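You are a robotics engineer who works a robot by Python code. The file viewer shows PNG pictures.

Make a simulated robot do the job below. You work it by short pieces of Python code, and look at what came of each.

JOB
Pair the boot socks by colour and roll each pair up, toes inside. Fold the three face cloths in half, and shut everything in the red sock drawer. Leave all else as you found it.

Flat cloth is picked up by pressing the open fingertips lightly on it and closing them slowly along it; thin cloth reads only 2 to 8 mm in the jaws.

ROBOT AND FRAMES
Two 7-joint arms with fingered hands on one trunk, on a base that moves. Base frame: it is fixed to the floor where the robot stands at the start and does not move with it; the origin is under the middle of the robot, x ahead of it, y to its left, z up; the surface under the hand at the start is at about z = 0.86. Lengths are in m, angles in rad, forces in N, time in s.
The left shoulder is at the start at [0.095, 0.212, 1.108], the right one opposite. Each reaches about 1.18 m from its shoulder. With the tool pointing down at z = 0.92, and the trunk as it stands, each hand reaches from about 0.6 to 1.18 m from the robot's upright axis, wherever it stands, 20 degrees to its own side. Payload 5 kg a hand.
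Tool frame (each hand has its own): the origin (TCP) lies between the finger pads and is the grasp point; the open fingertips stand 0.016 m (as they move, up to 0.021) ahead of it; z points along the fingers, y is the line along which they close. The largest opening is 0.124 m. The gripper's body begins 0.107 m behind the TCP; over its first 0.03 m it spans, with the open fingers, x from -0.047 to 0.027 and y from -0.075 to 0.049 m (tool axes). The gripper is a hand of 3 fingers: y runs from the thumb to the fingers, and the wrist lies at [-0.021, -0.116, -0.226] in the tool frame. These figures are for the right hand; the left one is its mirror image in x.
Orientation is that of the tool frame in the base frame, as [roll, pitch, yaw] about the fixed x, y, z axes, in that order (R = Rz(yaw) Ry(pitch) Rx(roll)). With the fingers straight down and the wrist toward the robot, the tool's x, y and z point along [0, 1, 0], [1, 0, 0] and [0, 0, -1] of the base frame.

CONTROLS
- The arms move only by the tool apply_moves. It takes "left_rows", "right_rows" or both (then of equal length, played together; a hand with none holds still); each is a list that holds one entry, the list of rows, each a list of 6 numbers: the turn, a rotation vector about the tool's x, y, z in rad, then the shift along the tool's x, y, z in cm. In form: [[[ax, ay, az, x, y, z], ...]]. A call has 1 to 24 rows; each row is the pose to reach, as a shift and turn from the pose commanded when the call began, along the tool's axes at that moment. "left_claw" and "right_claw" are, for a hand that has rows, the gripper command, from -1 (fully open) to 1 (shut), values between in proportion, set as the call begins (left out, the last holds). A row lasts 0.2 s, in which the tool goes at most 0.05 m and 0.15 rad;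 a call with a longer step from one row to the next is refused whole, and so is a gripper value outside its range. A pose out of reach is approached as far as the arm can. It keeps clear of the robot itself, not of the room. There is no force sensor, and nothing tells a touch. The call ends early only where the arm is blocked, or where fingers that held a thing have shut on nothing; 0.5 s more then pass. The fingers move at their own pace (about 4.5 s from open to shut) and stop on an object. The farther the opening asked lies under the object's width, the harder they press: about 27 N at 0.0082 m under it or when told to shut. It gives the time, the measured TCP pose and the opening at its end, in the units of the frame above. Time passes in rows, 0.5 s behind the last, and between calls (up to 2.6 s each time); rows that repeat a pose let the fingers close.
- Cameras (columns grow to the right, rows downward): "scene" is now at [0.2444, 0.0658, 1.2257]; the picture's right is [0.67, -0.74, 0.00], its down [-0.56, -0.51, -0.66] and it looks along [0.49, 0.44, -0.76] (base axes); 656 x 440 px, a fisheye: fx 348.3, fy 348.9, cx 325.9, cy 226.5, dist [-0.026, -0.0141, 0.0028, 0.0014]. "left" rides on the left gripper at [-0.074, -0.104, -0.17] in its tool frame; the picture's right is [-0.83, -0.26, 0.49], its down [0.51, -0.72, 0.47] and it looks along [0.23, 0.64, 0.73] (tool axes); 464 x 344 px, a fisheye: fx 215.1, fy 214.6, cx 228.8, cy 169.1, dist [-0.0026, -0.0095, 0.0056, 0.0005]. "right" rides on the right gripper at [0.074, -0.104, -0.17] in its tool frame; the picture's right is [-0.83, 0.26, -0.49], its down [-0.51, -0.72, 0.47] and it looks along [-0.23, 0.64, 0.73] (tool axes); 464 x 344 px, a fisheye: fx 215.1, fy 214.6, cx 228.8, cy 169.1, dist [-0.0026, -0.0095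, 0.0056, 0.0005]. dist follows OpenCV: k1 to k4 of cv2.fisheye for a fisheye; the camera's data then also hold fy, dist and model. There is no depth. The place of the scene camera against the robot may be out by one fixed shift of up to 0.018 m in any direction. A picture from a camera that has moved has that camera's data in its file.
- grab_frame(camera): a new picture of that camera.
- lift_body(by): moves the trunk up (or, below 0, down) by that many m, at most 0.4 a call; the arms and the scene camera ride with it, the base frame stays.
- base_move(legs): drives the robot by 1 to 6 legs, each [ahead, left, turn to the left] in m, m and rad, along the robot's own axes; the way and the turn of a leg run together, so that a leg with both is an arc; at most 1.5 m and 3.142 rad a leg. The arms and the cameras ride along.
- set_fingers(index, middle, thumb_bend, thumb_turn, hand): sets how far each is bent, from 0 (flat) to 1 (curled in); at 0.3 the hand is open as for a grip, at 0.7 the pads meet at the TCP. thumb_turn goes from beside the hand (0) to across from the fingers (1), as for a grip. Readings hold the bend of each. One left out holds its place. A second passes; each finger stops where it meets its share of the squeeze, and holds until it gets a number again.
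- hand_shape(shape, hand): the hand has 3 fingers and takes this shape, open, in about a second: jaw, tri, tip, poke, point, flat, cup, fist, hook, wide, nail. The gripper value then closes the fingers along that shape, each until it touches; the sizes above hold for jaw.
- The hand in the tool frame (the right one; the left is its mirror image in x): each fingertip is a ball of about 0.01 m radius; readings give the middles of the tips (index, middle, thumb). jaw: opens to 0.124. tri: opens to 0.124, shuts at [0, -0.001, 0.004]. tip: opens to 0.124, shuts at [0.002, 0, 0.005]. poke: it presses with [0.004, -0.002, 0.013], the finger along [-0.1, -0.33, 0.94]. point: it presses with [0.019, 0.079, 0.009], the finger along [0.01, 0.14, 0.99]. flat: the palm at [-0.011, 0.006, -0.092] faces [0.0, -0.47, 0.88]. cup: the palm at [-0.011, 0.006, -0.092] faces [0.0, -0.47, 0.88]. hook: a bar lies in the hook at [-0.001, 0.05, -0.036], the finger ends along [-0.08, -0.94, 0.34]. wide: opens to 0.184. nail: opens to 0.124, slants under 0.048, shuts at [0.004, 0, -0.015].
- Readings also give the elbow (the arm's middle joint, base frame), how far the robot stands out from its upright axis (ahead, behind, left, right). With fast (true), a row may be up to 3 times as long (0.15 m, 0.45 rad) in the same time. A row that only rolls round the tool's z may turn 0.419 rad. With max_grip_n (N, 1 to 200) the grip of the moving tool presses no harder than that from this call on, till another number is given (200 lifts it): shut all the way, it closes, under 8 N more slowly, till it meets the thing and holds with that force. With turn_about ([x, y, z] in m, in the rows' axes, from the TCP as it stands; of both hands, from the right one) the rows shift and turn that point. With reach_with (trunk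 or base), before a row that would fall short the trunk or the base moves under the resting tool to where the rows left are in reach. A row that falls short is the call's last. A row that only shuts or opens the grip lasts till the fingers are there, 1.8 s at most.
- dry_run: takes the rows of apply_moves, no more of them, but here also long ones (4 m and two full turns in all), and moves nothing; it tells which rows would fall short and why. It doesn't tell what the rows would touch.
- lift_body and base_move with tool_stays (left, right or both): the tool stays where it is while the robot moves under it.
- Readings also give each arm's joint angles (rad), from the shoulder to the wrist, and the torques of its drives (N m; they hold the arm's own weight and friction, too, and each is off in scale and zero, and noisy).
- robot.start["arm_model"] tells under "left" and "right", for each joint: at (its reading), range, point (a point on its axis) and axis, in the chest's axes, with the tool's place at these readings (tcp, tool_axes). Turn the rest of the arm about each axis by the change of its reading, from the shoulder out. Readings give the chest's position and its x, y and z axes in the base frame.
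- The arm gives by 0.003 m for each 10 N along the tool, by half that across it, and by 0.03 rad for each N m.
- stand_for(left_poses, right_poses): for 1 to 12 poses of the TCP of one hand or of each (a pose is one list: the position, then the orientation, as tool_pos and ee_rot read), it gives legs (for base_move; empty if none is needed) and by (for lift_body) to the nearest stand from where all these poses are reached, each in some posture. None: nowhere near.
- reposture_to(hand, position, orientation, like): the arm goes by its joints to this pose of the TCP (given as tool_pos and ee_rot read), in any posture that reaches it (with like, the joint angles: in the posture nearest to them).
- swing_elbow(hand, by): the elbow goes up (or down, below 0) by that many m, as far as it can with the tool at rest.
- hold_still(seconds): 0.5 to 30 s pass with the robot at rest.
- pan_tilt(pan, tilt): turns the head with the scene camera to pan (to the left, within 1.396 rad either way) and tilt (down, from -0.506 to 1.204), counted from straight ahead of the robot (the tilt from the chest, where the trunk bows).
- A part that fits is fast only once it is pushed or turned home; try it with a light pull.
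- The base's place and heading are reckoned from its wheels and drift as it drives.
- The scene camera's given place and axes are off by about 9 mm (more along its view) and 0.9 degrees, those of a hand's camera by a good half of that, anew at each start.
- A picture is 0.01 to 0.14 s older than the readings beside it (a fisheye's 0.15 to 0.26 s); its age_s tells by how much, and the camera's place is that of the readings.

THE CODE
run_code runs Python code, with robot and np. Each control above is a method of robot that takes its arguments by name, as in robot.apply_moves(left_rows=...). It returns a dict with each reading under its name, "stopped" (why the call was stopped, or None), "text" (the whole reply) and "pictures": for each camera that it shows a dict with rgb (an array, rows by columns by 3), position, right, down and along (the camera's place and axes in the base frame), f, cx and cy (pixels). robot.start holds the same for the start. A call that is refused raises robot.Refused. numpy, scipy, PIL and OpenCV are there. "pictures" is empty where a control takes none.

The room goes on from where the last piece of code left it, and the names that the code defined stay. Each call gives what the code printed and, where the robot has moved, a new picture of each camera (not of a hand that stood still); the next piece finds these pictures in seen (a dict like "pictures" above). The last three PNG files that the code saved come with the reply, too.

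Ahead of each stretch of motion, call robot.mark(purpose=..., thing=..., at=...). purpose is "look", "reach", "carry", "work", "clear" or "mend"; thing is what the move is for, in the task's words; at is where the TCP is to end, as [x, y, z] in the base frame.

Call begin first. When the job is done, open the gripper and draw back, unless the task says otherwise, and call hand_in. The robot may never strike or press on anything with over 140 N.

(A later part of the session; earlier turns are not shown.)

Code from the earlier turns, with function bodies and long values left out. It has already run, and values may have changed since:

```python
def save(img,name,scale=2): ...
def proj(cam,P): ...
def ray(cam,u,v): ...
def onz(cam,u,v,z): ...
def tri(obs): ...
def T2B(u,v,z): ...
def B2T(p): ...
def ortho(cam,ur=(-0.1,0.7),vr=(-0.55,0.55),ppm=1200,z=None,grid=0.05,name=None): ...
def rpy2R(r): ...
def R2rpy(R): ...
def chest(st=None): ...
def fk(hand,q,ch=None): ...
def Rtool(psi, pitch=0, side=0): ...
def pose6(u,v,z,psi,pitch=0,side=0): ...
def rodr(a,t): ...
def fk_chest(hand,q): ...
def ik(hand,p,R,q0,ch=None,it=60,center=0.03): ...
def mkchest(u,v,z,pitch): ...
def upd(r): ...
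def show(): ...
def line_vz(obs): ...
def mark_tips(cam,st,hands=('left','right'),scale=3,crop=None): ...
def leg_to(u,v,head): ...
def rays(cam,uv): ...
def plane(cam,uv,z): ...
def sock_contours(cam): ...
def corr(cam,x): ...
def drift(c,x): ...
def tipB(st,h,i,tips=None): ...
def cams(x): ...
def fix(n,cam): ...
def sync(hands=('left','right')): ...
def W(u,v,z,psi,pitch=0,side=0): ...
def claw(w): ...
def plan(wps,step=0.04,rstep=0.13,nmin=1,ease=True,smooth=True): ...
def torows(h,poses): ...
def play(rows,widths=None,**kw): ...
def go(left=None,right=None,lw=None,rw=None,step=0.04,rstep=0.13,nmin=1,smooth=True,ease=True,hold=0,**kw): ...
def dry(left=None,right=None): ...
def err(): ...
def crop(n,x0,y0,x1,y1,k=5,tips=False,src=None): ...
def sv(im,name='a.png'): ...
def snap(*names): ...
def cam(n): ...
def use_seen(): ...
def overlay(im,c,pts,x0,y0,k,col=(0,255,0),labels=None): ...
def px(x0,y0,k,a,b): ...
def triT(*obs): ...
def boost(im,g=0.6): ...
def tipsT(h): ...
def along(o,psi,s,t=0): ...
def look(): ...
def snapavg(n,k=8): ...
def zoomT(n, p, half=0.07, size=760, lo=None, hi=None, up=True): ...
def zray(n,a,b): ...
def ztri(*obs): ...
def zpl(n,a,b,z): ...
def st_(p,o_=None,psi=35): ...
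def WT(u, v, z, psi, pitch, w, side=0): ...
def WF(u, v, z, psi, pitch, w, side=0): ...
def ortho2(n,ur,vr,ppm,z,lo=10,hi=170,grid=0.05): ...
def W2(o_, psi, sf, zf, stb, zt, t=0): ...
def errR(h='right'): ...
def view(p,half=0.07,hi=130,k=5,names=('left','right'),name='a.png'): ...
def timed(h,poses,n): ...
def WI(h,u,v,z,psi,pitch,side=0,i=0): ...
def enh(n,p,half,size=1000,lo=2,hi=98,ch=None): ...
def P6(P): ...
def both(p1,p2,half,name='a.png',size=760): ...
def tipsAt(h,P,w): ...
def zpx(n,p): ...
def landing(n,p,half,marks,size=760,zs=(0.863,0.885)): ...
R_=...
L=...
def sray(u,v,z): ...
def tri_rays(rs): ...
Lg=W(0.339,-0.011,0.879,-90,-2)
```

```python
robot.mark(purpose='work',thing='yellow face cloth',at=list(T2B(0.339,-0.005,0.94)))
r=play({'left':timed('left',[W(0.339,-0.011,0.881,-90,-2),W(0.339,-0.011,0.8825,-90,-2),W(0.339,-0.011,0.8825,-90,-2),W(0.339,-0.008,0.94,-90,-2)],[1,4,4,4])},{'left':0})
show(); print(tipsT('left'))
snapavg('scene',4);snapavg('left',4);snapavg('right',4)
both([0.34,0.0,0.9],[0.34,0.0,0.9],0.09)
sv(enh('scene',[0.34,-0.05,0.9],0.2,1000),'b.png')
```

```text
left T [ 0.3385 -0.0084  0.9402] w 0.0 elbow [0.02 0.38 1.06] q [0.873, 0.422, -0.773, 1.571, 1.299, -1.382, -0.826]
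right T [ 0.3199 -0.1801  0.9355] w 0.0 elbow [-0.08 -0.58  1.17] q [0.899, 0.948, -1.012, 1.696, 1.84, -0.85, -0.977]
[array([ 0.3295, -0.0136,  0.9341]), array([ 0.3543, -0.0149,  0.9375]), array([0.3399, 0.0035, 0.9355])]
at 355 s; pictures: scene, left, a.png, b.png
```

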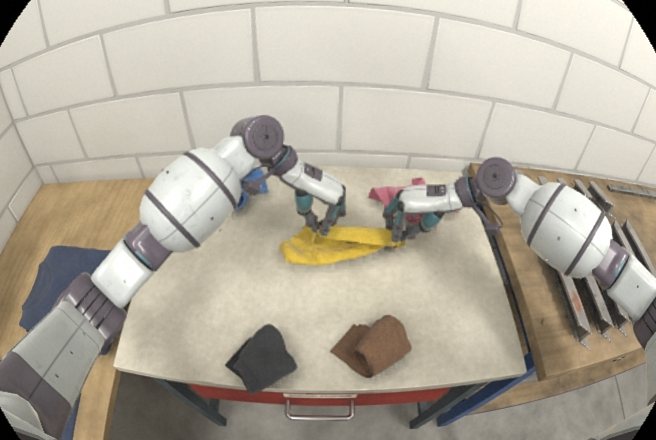

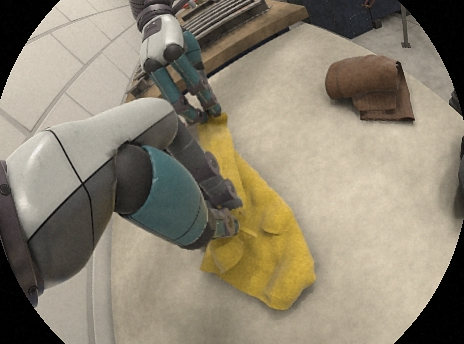

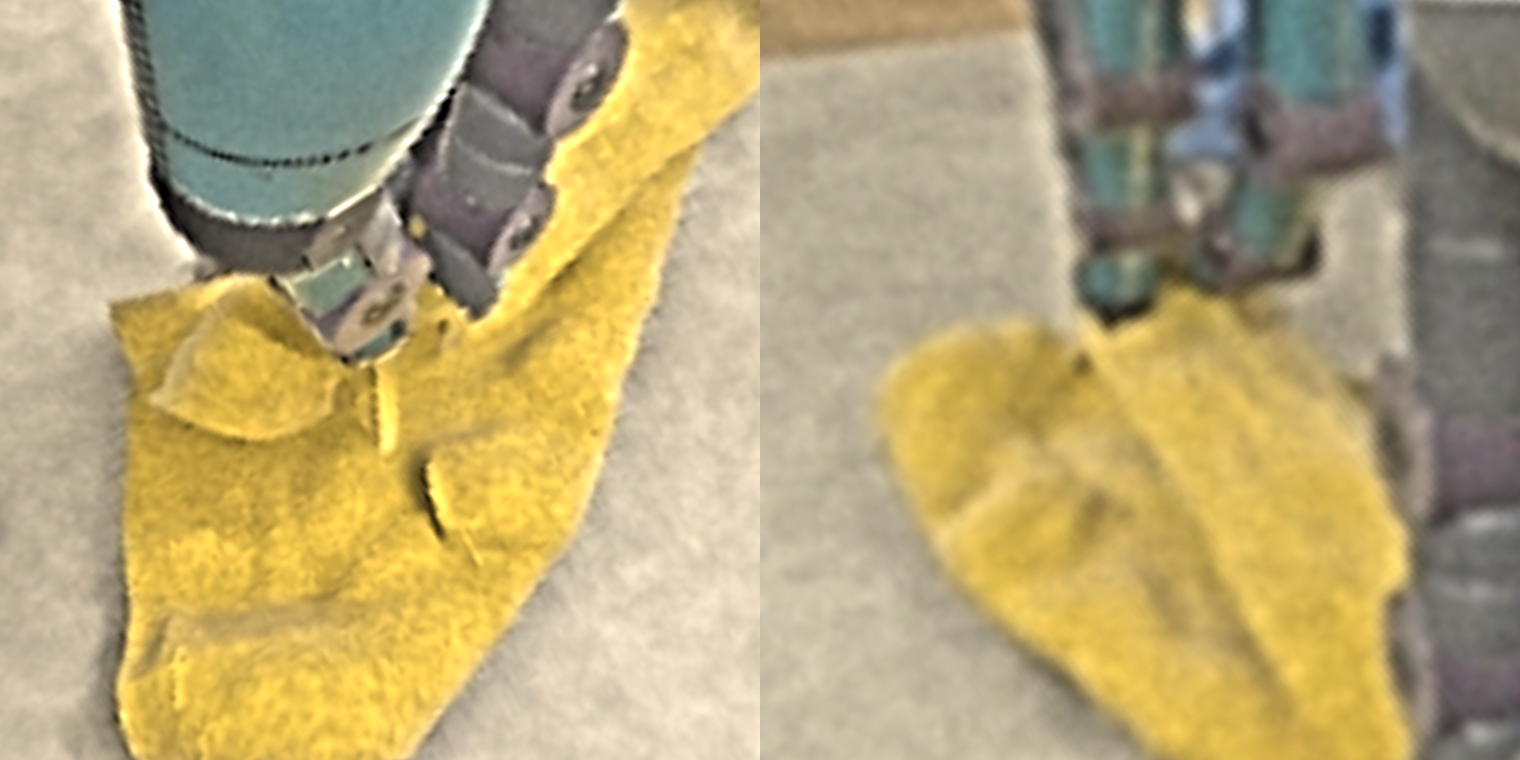

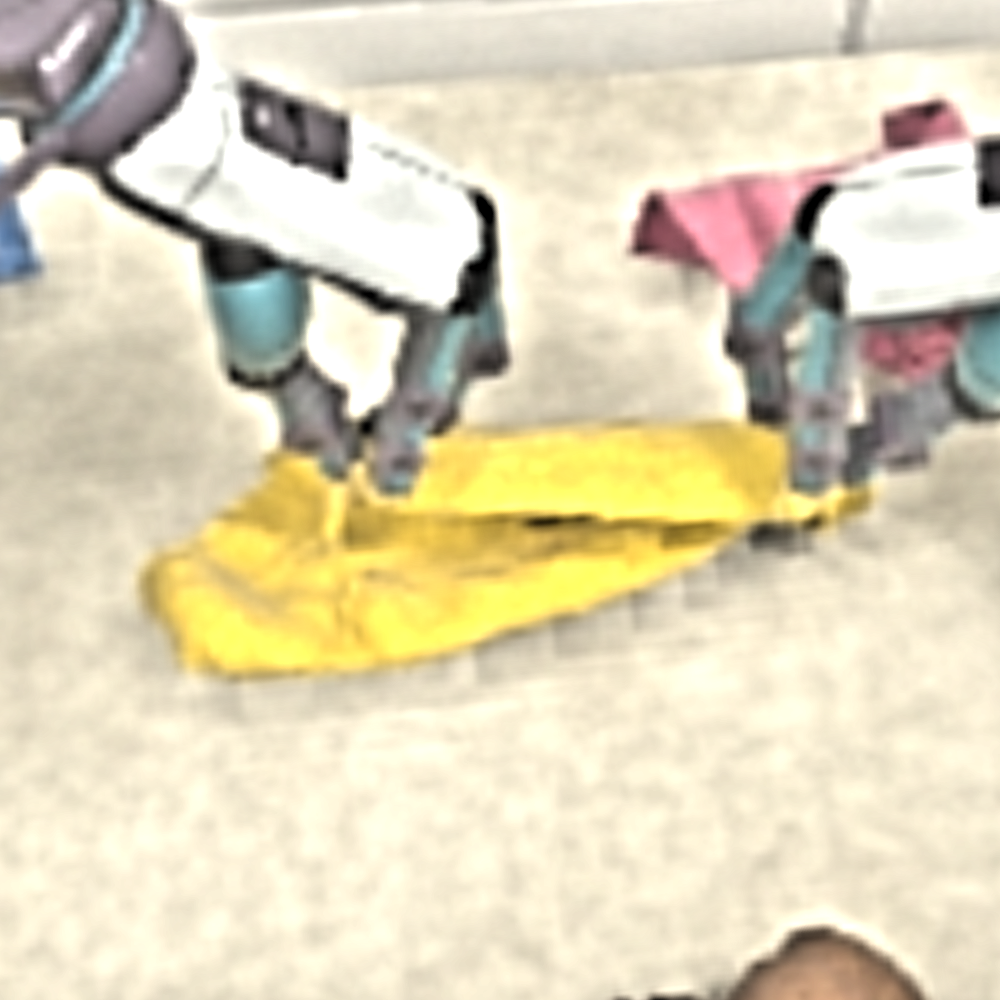

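```python
robot.mark(purpose='work',thing='yellow face cloth',at=list(T2B(0.43,-0.088,1.15)))
L=[W(0.365,0.03,1.04,-90,-4),W(0.43,0.088,1.15,-90,-6)]
R_=[W(0.355,-0.143,1.04,83,-10),W(0.425,-0.088,1.15,90,-6)]
r=go(left=L,right=R_,step=0.03)
show()
snapavg('scene',4);snapavg('left',4);snapavg('right',4)
both([0.44,0.0,1.02],[0.44,0.0,1.02],0.17)
sv(enh('scene',[0.44,0,1.03],0.22,1000),'b.png')
```

```text
left T [0.4305 0.0873 1.1508] w 0.0 elbow [0.09 0.4  1.18] q [1.161, 0.456, -0.625, 1.391, 1.522, -1.62, -0.874]
right T [ 0.4252 -0.0884  1.1508] w 0.0 elbow [ 0.09 -0.47  1.26] q [1.375, 0.627, -1.063, 1.414, 1.827, -1.339, -0.885]
at 362 s; pictures: scene, right, left, a.png, b.png
```

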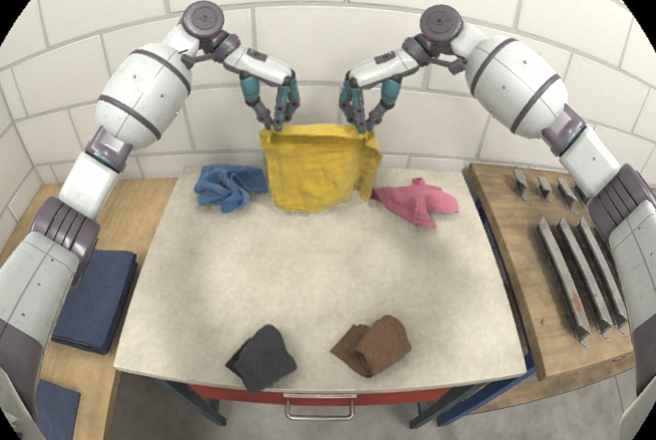

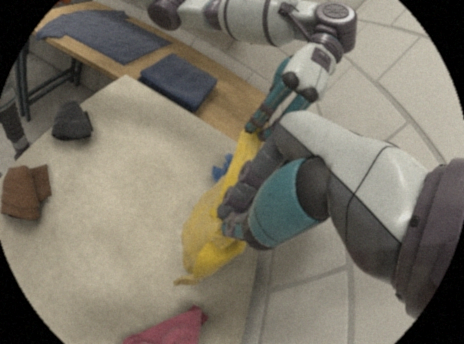

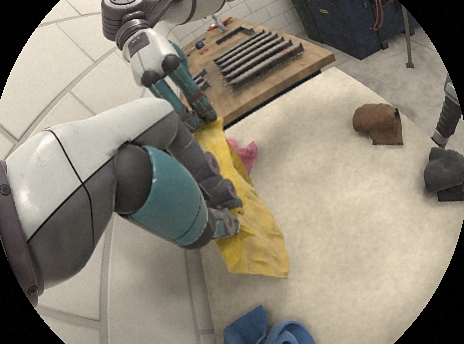

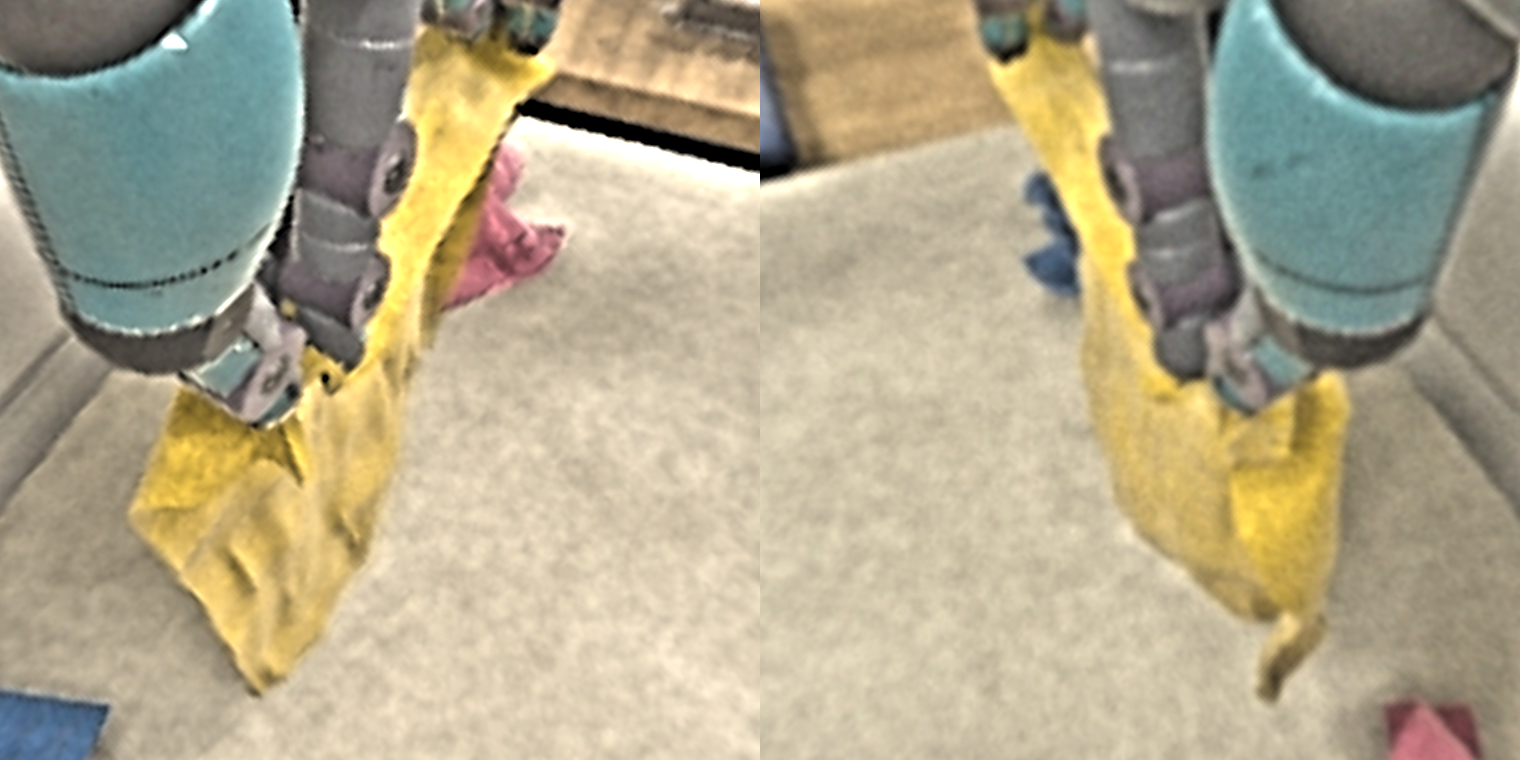

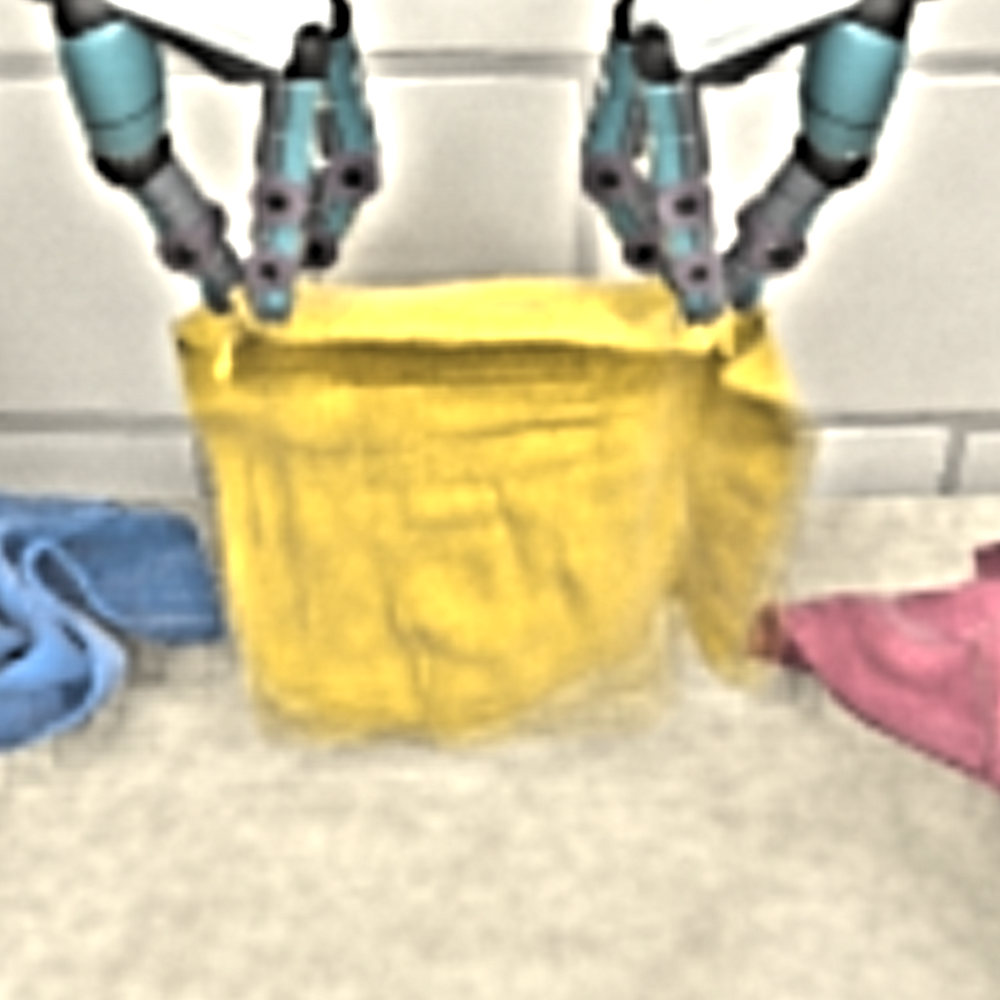

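```python
robot.mark(purpose='work',thing='yellow face cloth',at=list(T2B(0.195,-0.088,0.878)))
path=[(0.475,1.125),(0.44,1.07),(0.375,1.01),(0.30,0.95),(0.24,0.902),(0.195,0.878)]
L=[W(u+0.003,0.0875,z,-90,-3) for u,z in path]; R_=[W(u-0.002,-0.0885,z,90,-3) for u,z in path]
d=dry(left=L,right=R_)
r=go(left=L,right=R_,step=0.025)
show()
snapavg('scene',4);snapavg('left',4);snapavg('right',4)
both([0.28,0.04,0.87],[0.28,-0.04,0.87],0.17)
sv(ortho2('scene',(0.1,0.6),(-0.35,0.35),1800,0.865,10,240),'b.png')
```

```text
every row is in reach
left fingertips at the last pose, as now bent (base frame): [[0.659, 0.51, 0.872], [0.682, 0.517, 0.874], [0.662, 0.529, 0.874]]
right fingertips at the last pose, as now bent (base frame): [[0.711, 0.351, 0.873], [0.731, 0.363, 0.875], [0.725, 0.342, 0.875]]
left T [0.1982 0.0863 0.8789] w 0.0 elbow [-0.12  0.5   1.04] q [0.56, 0.696, -0.695, 1.915, 1.323, -1.265, -0.841]
right T [ 0.1931 -0.0883  0.8794] w 0.0 elbow [-0.05 -0.56  1.16] q [0.944, 0.887, -1.234, 1.93, 1.499, -0.922, -0.759]
at 367 s; pictures: scene, right, left, a.png, b.png
```

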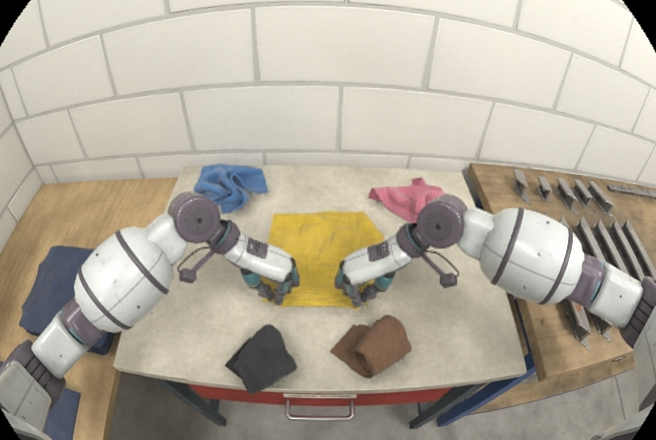

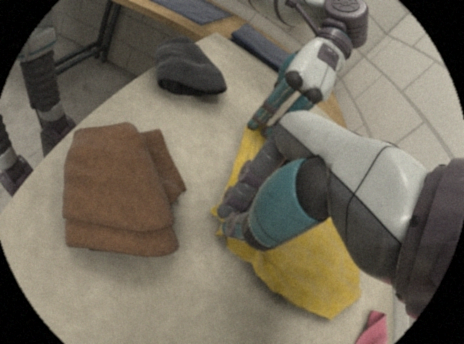

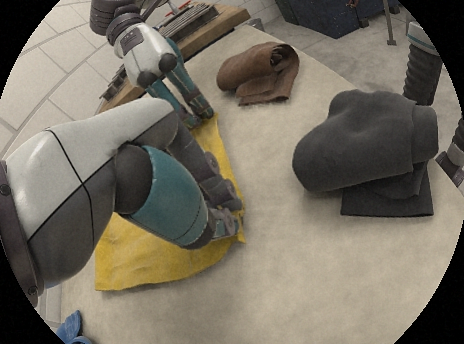

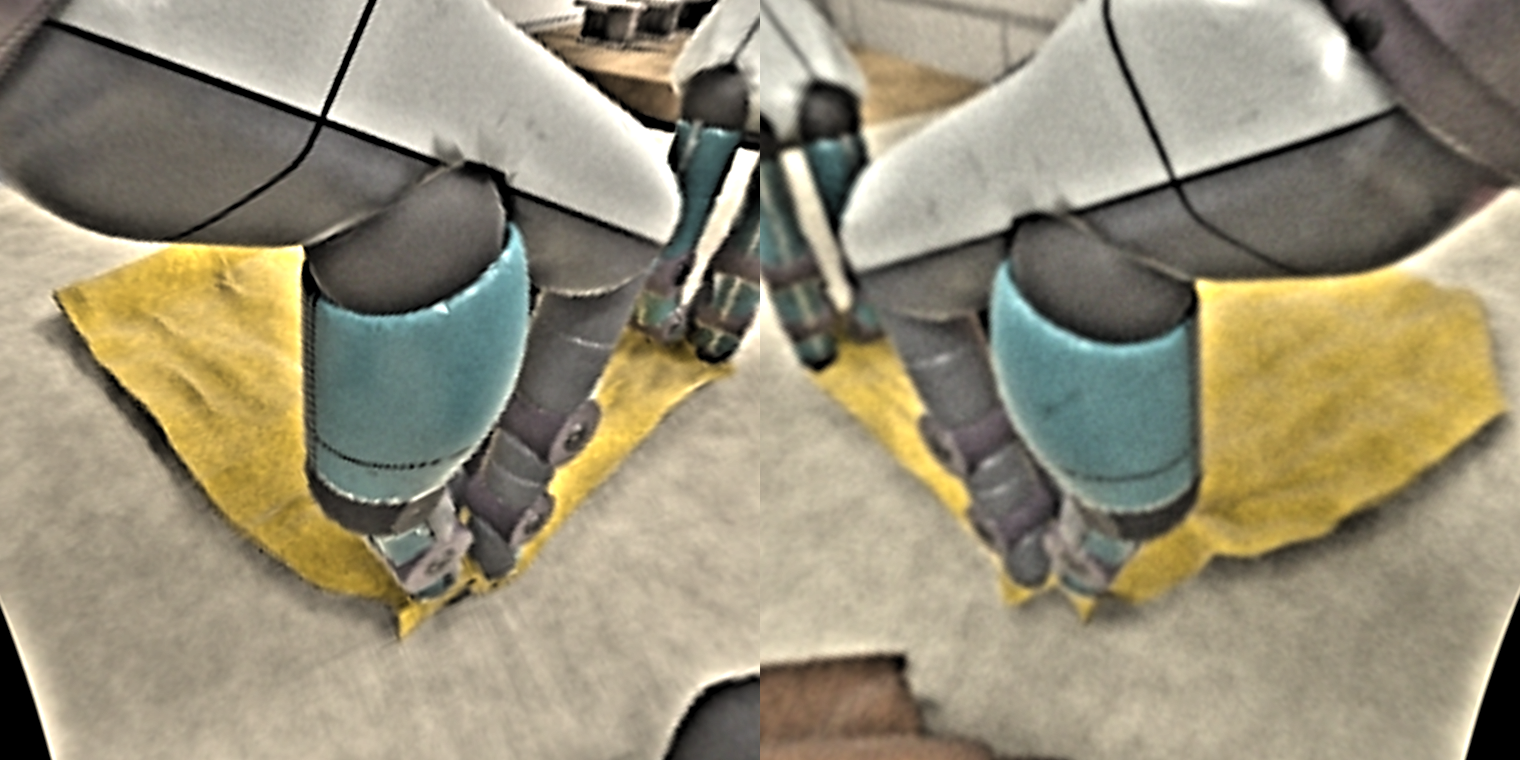

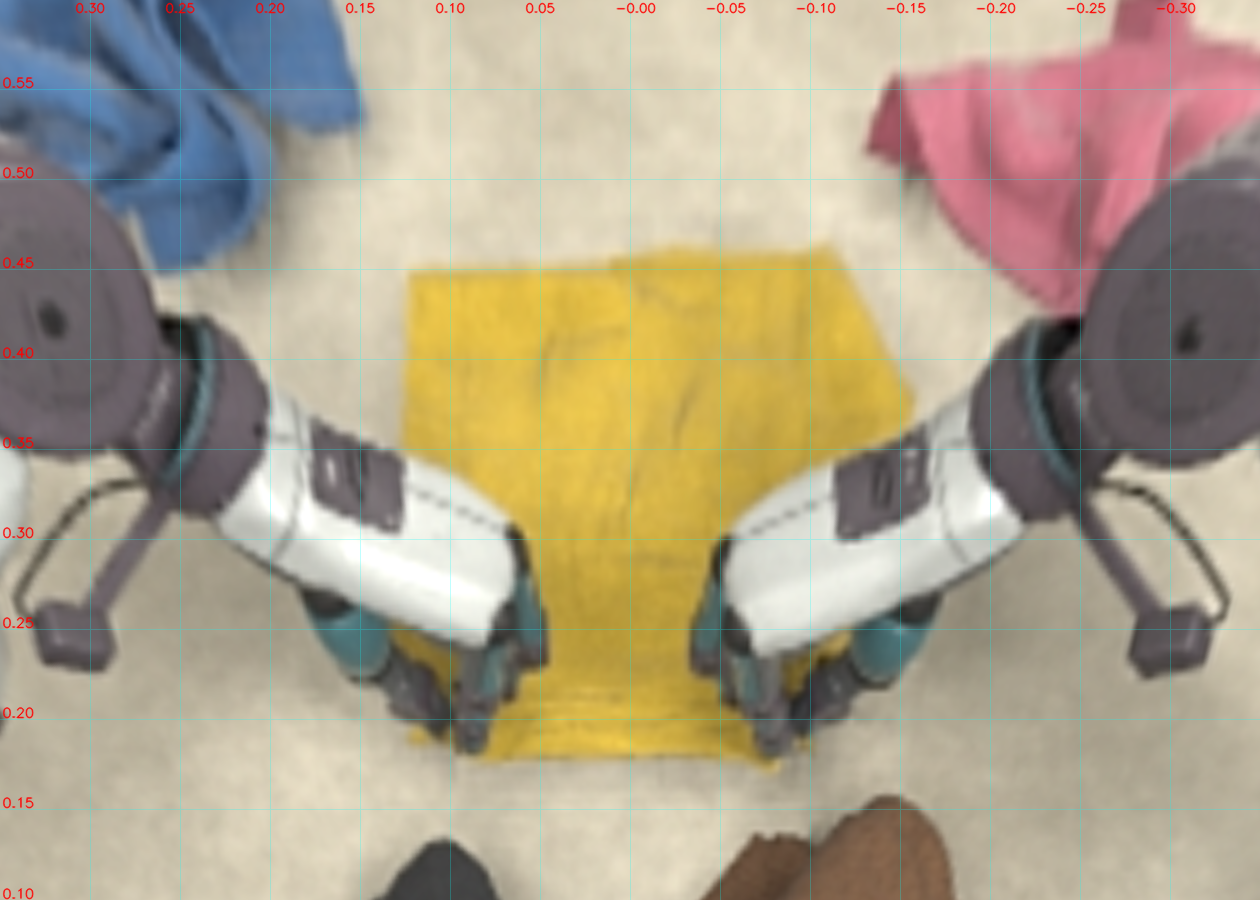

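```python
robot.mark(purpose='clear',thing='yellow face cloth',at=list(T2B(0.193,-0.095,0.93)))
r=go(left=[W(0.198,0.0985,0.8745,-90,-2)],right=[W(0.193,-0.0765,0.8745,90,-2)],step=0.008)
r=play({'left':timed('left',[W(0.198,0.1165,0.8745,-90,-2),W(0.198,0.1165,0.8745,-90,-2),W(0.2,0.1165,0.93,-90,-2)],[6,1,3]),
        'right':timed('right',[W(0.193,-0.0945,0.8745,90,-2),W(0.193,-0.0945,0.8745,90,-2),W(0.195,-0.0945,0.93,90,-2)],[6,1,3])},{'left':0.035,'right':0.035})
robot.mark(purpose='reach',thing='pink face cloth',at=list(T2B(0.42,-0.40,0.98)))
L=[W(0.27,0.04,0.975,-65,0),W(0.44,-0.09,0.97,-25,5)]
R_=[W(0.27,-0.22,0.98,60,0),W(0.43,-0.40,0.98,15,5)]
d=dry(left=L,right=R_)
r=go(left=L,right=R_,step=0.04)
show()
snapavg('scene',6);snapavg('left',12);snapavg('right',12)
sv(enh('left',[0.5,-0.26,0.88],0.14,1100),'a.png');sv(enh('right',[0.5,-0.26,0.88],0.14,1100),'b.png')
sv(ortho2('scene',(0.1,0.66),(-0.47,0.45),1500,0.865,10,240),'c.png')
```

```text
every row is in reach
left fingertips at the last pose, as now bent (base frame): [[0.978, 0.42, 0.963], [0.981, 0.445, 0.963], [0.925, 0.434, 0.97]]
right fingertips at the last pose, as now bent (base frame): [[1.064, 0.158, 0.973], [1.077, 0.139, 0.973], [1.024, 0.12, 0.979]]
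left T [ 0.4395 -0.0906  0.9702] w 0.0354 elbow [0.06 0.26 1.06] q [0.941, 0.166, -0.785, 1.492, 0.492, -1.436, 0.365]
right T [ 0.4295 -0.4006  0.9798] w 0.0333 elbow [-0.07 -0.61  1.24] q [1.119, 1.042, -1.089, 1.566, 1.169, -0.99, 0.234]
at 373 s; pictures: scene, right, left, a.png, b.png, c.png
```

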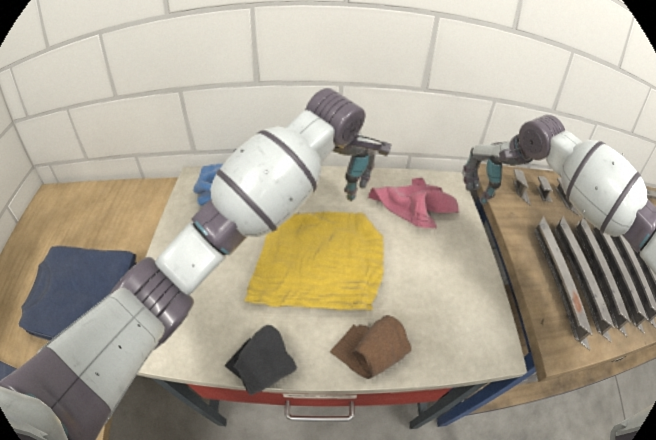

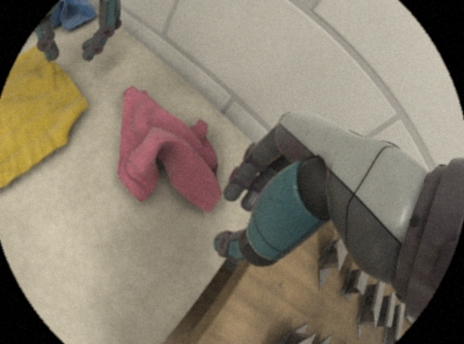

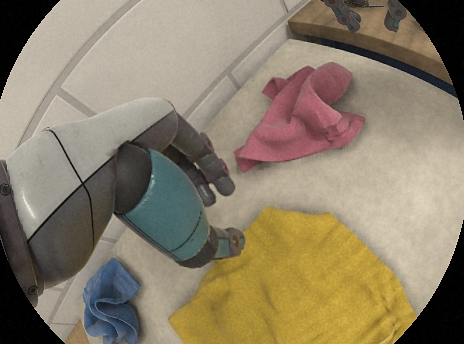

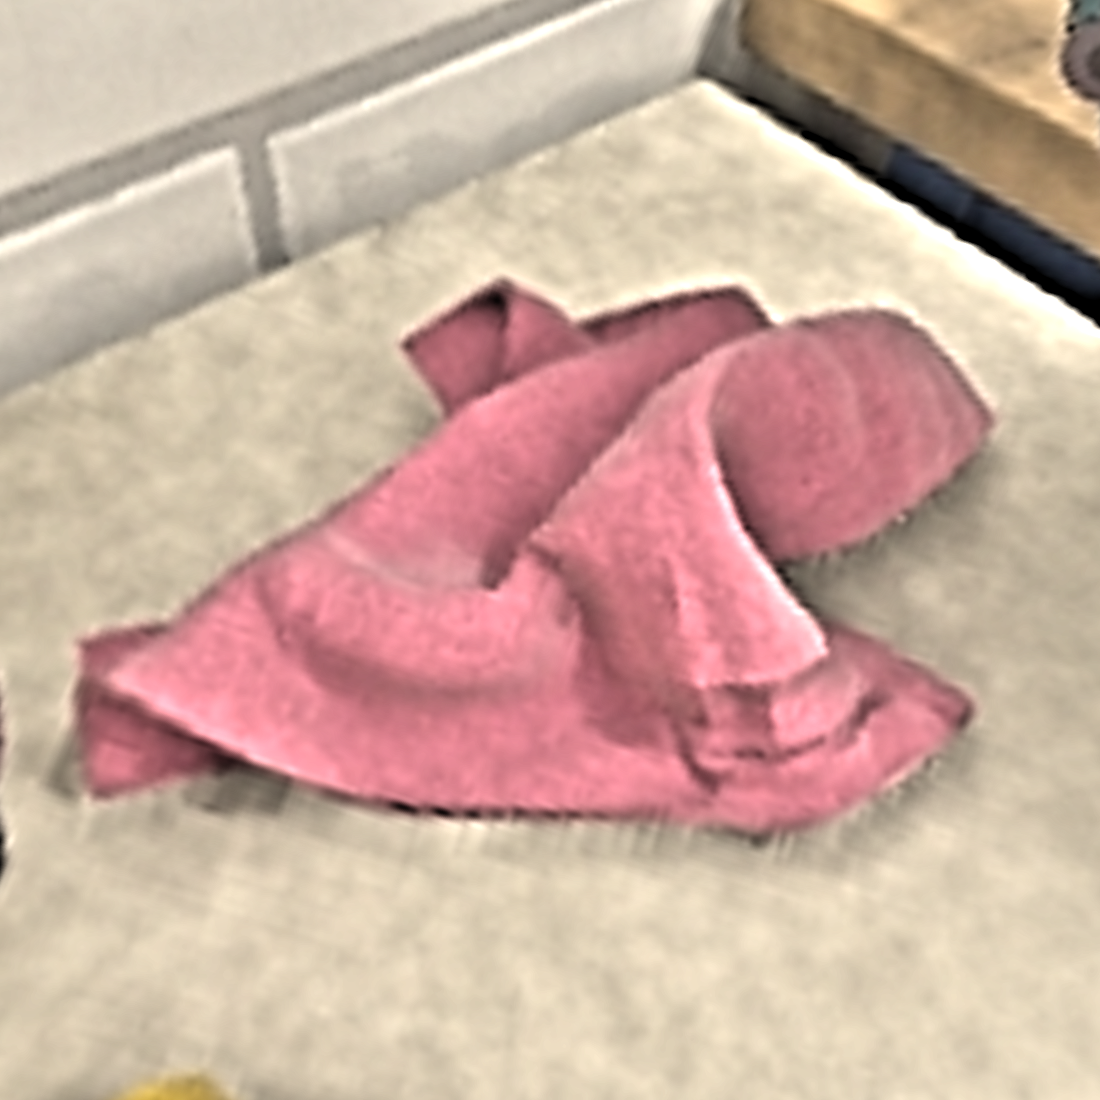

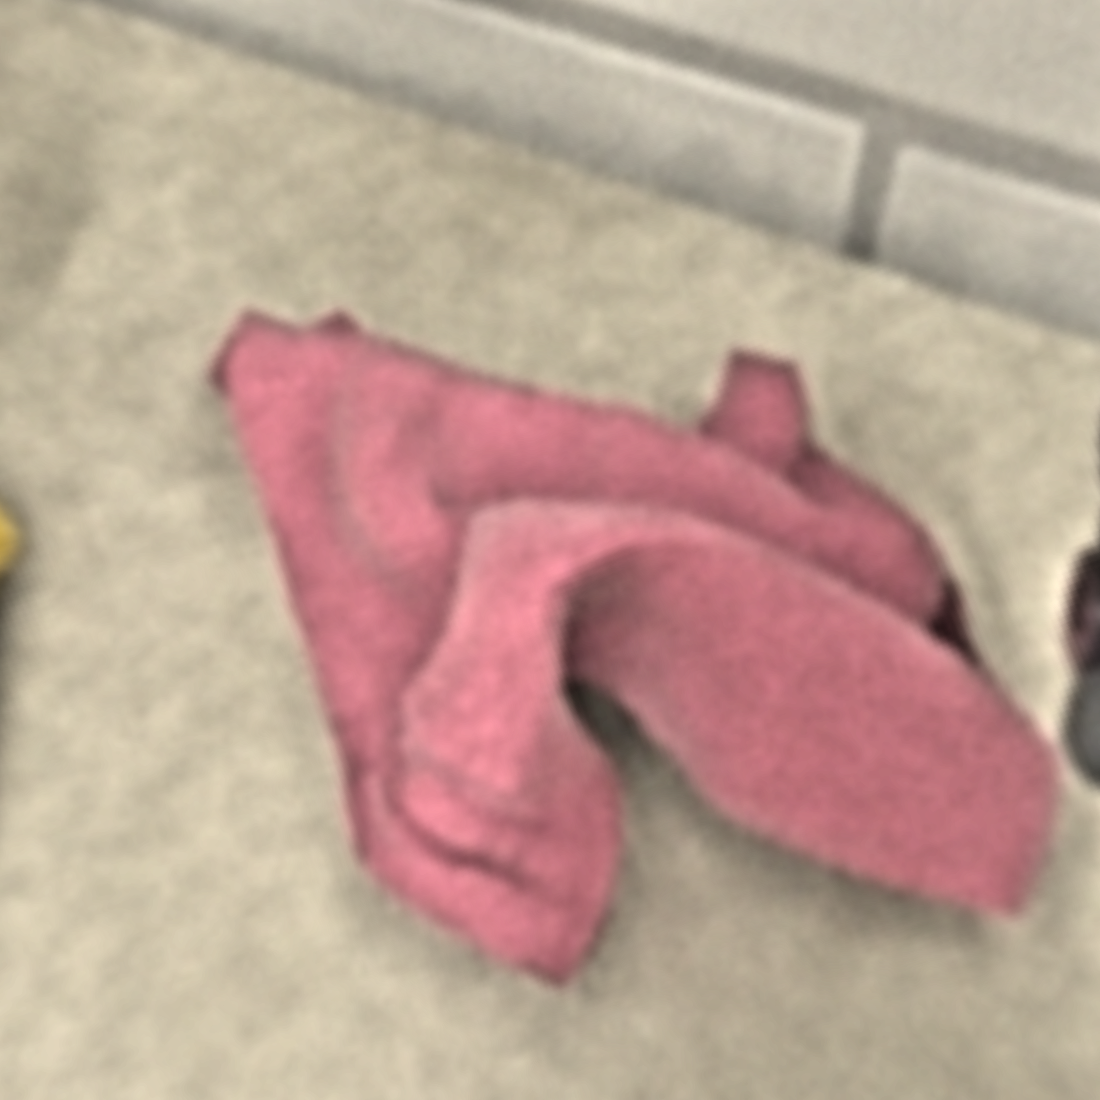

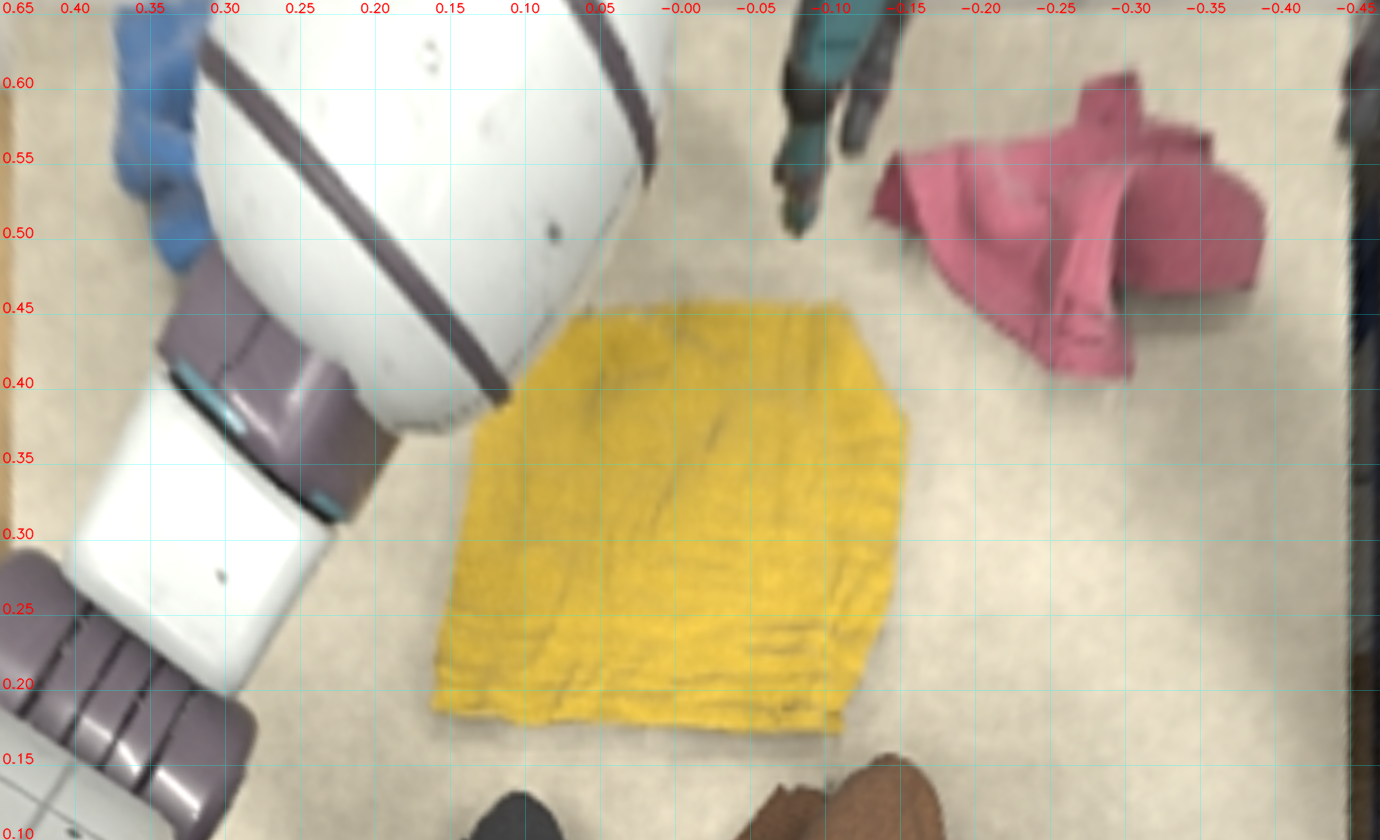

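```python
for nm,a,b in [('P1',(972,712),(563,985)),('kink',(762,835),(362,860)),('P2',(995,420),(1020,912)),('P3',(90,795),(212,378)),('P3top',(100,685),(250,315)),('P3b',(80,640),(340,313)),('P4a',(403,347),(733,353)),('P4b',(503,282),(793,362)),('bk',(740,288),(945,578)),('archfront',(825,650),(515,785))]:
    print(nm,ztri(('left',)+a,('right',)+b))
snapavg('left',32);snapavg('right',32)
def raw(n,p,half,size=500): return np.array(zoomT(n,p,half,size,20,215))
ps_=[[0.425,-0.28,0.87],[0.485,-0.37,0.875],[0.53,-0.15,0.87],[0.575,-0.31,0.87]]
sv(np.vstack([np.hstack([raw(n,p,0.05,460) for p in ps_]) for n in ('left','right')]),'a.png')
```

```text
P1 (array([ 0.404, -0.311,  0.87 ]), [0.0016, 0.0016])
kink (array([ 0.415, -0.254,  0.858]), [0.0008, 0.0008])
P2 (array([ 0.464, -0.394,  0.871]), [0.0021, 0.0021])
P3 (array([ 0.521, -0.138,  0.864]), [0.0011, 0.0011])
P3top (array([ 0.528, -0.151,  0.889]), [0.0007, 0.0007])
P3b (array([ 0.561, -0.157,  0.864]), [0.002, 0.002])
P4a (array([ 0.584, -0.275,  0.881]), [0.0007, 0.0007])
P4b (array([ 0.564, -0.297,  0.906]), [0.0002, 0.0002])
bk (array([ 0.526, -0.352,  0.898]), [0.0015, 0.0015])
archfront (array([ 0.432, -0.285,  0.89 ]), [0.0021, 0.0021])
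at 373 s; pictures: a.png
```

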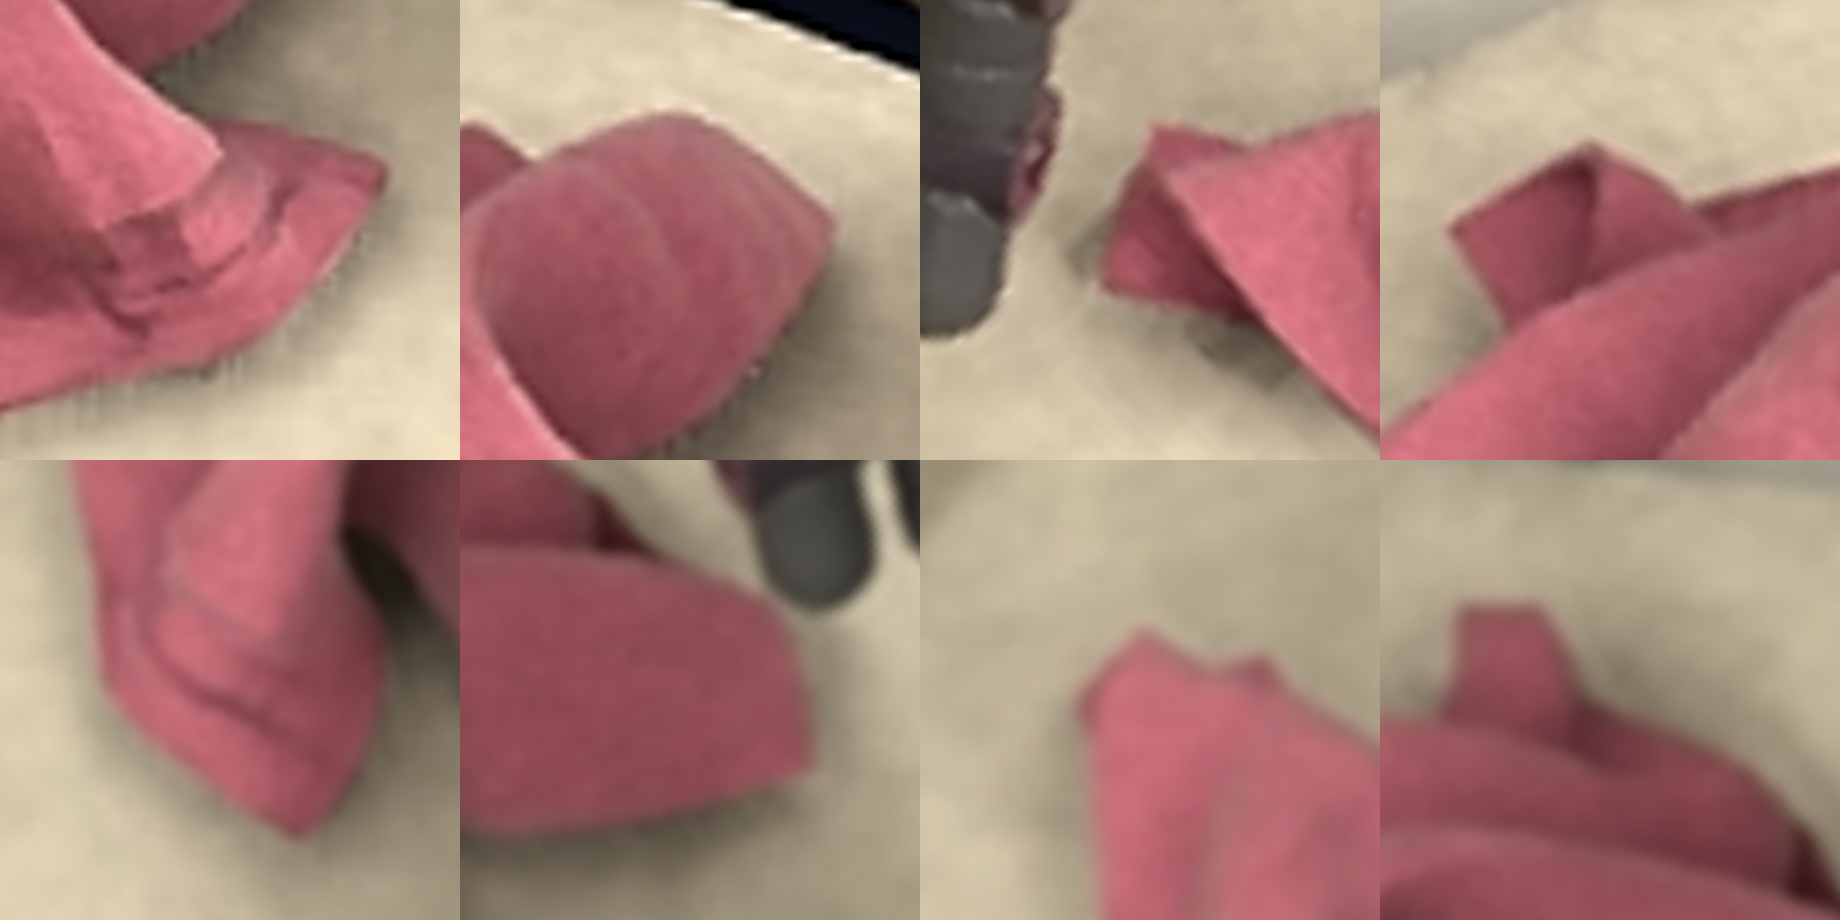

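```python
Rg=W(0.477,-0.352,0.8725,86,-2)
robot.mark(purpose='reach',thing='pink face cloth',at=list(T2B(0.477,-0.352,0.8725)))
R_=[W(0.455,-0.375,0.97,52,2),W(0.475,-0.352,0.935,86,-2)]
d=dry(right=R_+[Rg])
r=go(right=R_,step=0.03,rstep=0.14)
show()
snapavg('left',6);snapavg('right',6)
sv(np.hstack([landing('left',[0.47,-0.34,0.88],0.08,tipsAt('right',Rg,0.034)),landing('right',[0.47,-0.34,0.88],0.08,tipsAt('right',Rg,0.034))]))
```

```text
every row is in reach
right fingertips at the last pose, as now bent (base frame): [[1.06, 0.221, 0.869], [1.082, 0.227, 0.869], [1.083, 0.17, 0.868]]
left T [ 0.4401 -0.0898  0.9699] w 0.0354 elbow [0.06 0.26 1.07] q [0.937, 0.168, -0.785, 1.489, 0.49, -1.431, 0.363]
right T [ 0.475  -0.3518  0.935 ] w 0.0333 elbow [ 0.05 -0.49  1.2 ] q [1.192, 0.688, -1.005, 0.897, 1.812, -1.401, -1.48]
at 376 s; pictures: scene, right, a.png
```

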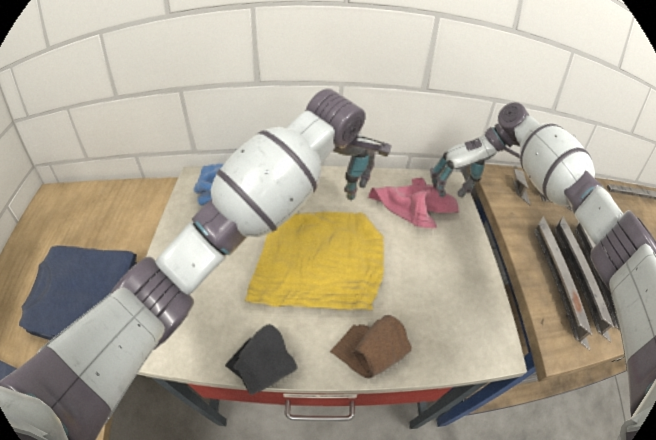

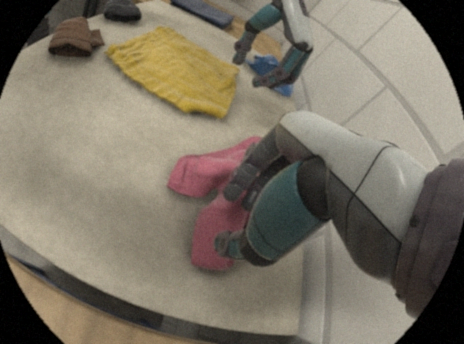

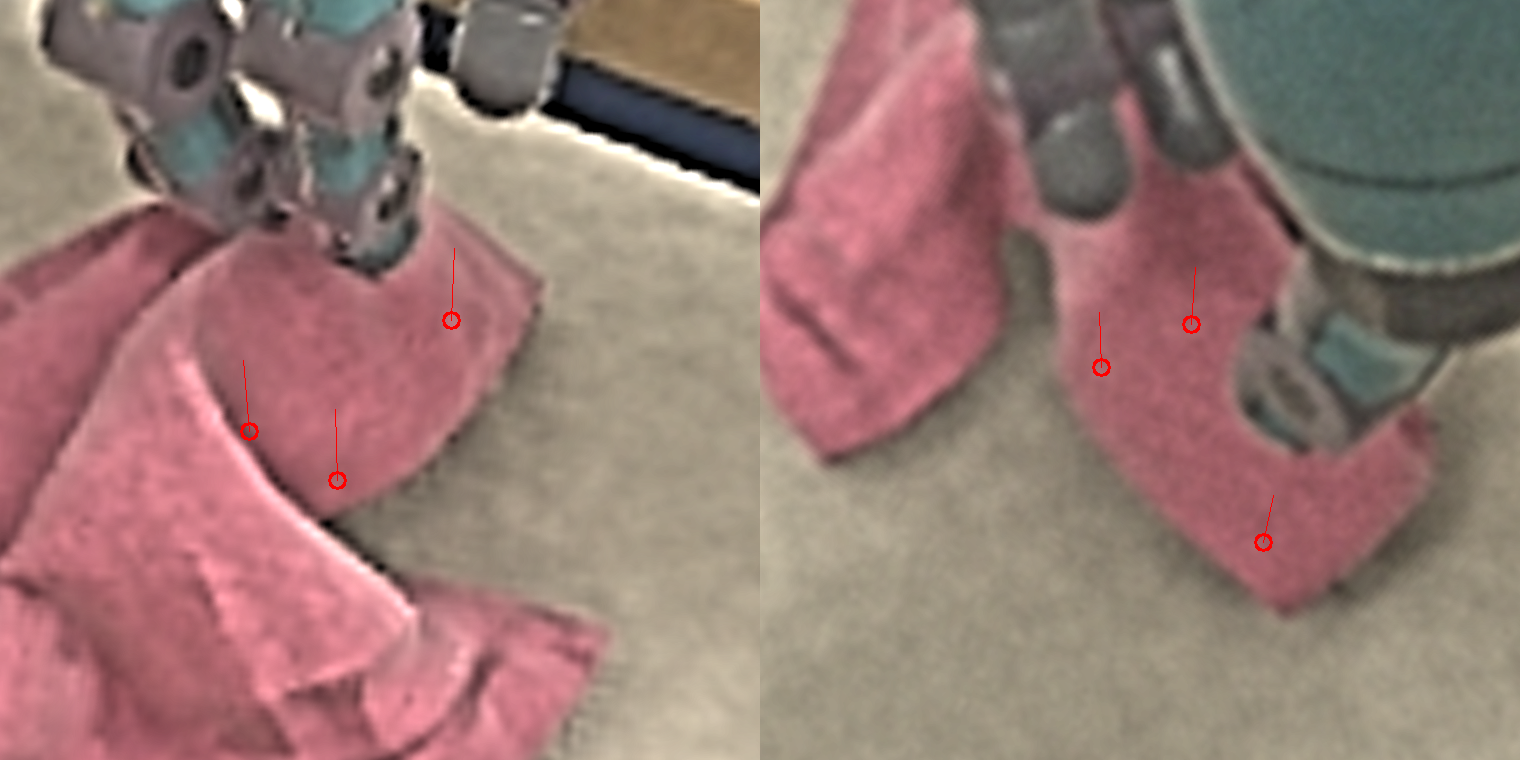

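```python
Rg=W(0.476,-0.353,0.874,86,-2)
r=go(right=[Rg],step=0.014)
show(); print(tipsT('right'))
snapavg('left',4);snapavg('right',4)
both([0.47,-0.34,0.88],[0.47,-0.34,0.88],0.08)
```

```text
left T [ 0.438  -0.0895  0.9687] w 0.0354 elbow [0.06 0.26 1.06] q [0.935, 0.168, -0.785, 1.489, 0.49, -1.429, 0.363]
right T [ 0.4767 -0.3514  0.8816] w 0.0347 elbow [ 0.05 -0.47  1.19] q [1.159, 0.639, -1.016, 0.791, 1.822, -1.36, -1.578]
[array([ 0.4704, -0.3242,  0.8775]), array([ 0.4936, -0.3271,  0.8795]), array([ 0.475 , -0.3793,  0.8765])]
at 377 s; pictures: scene, right, a.png
```

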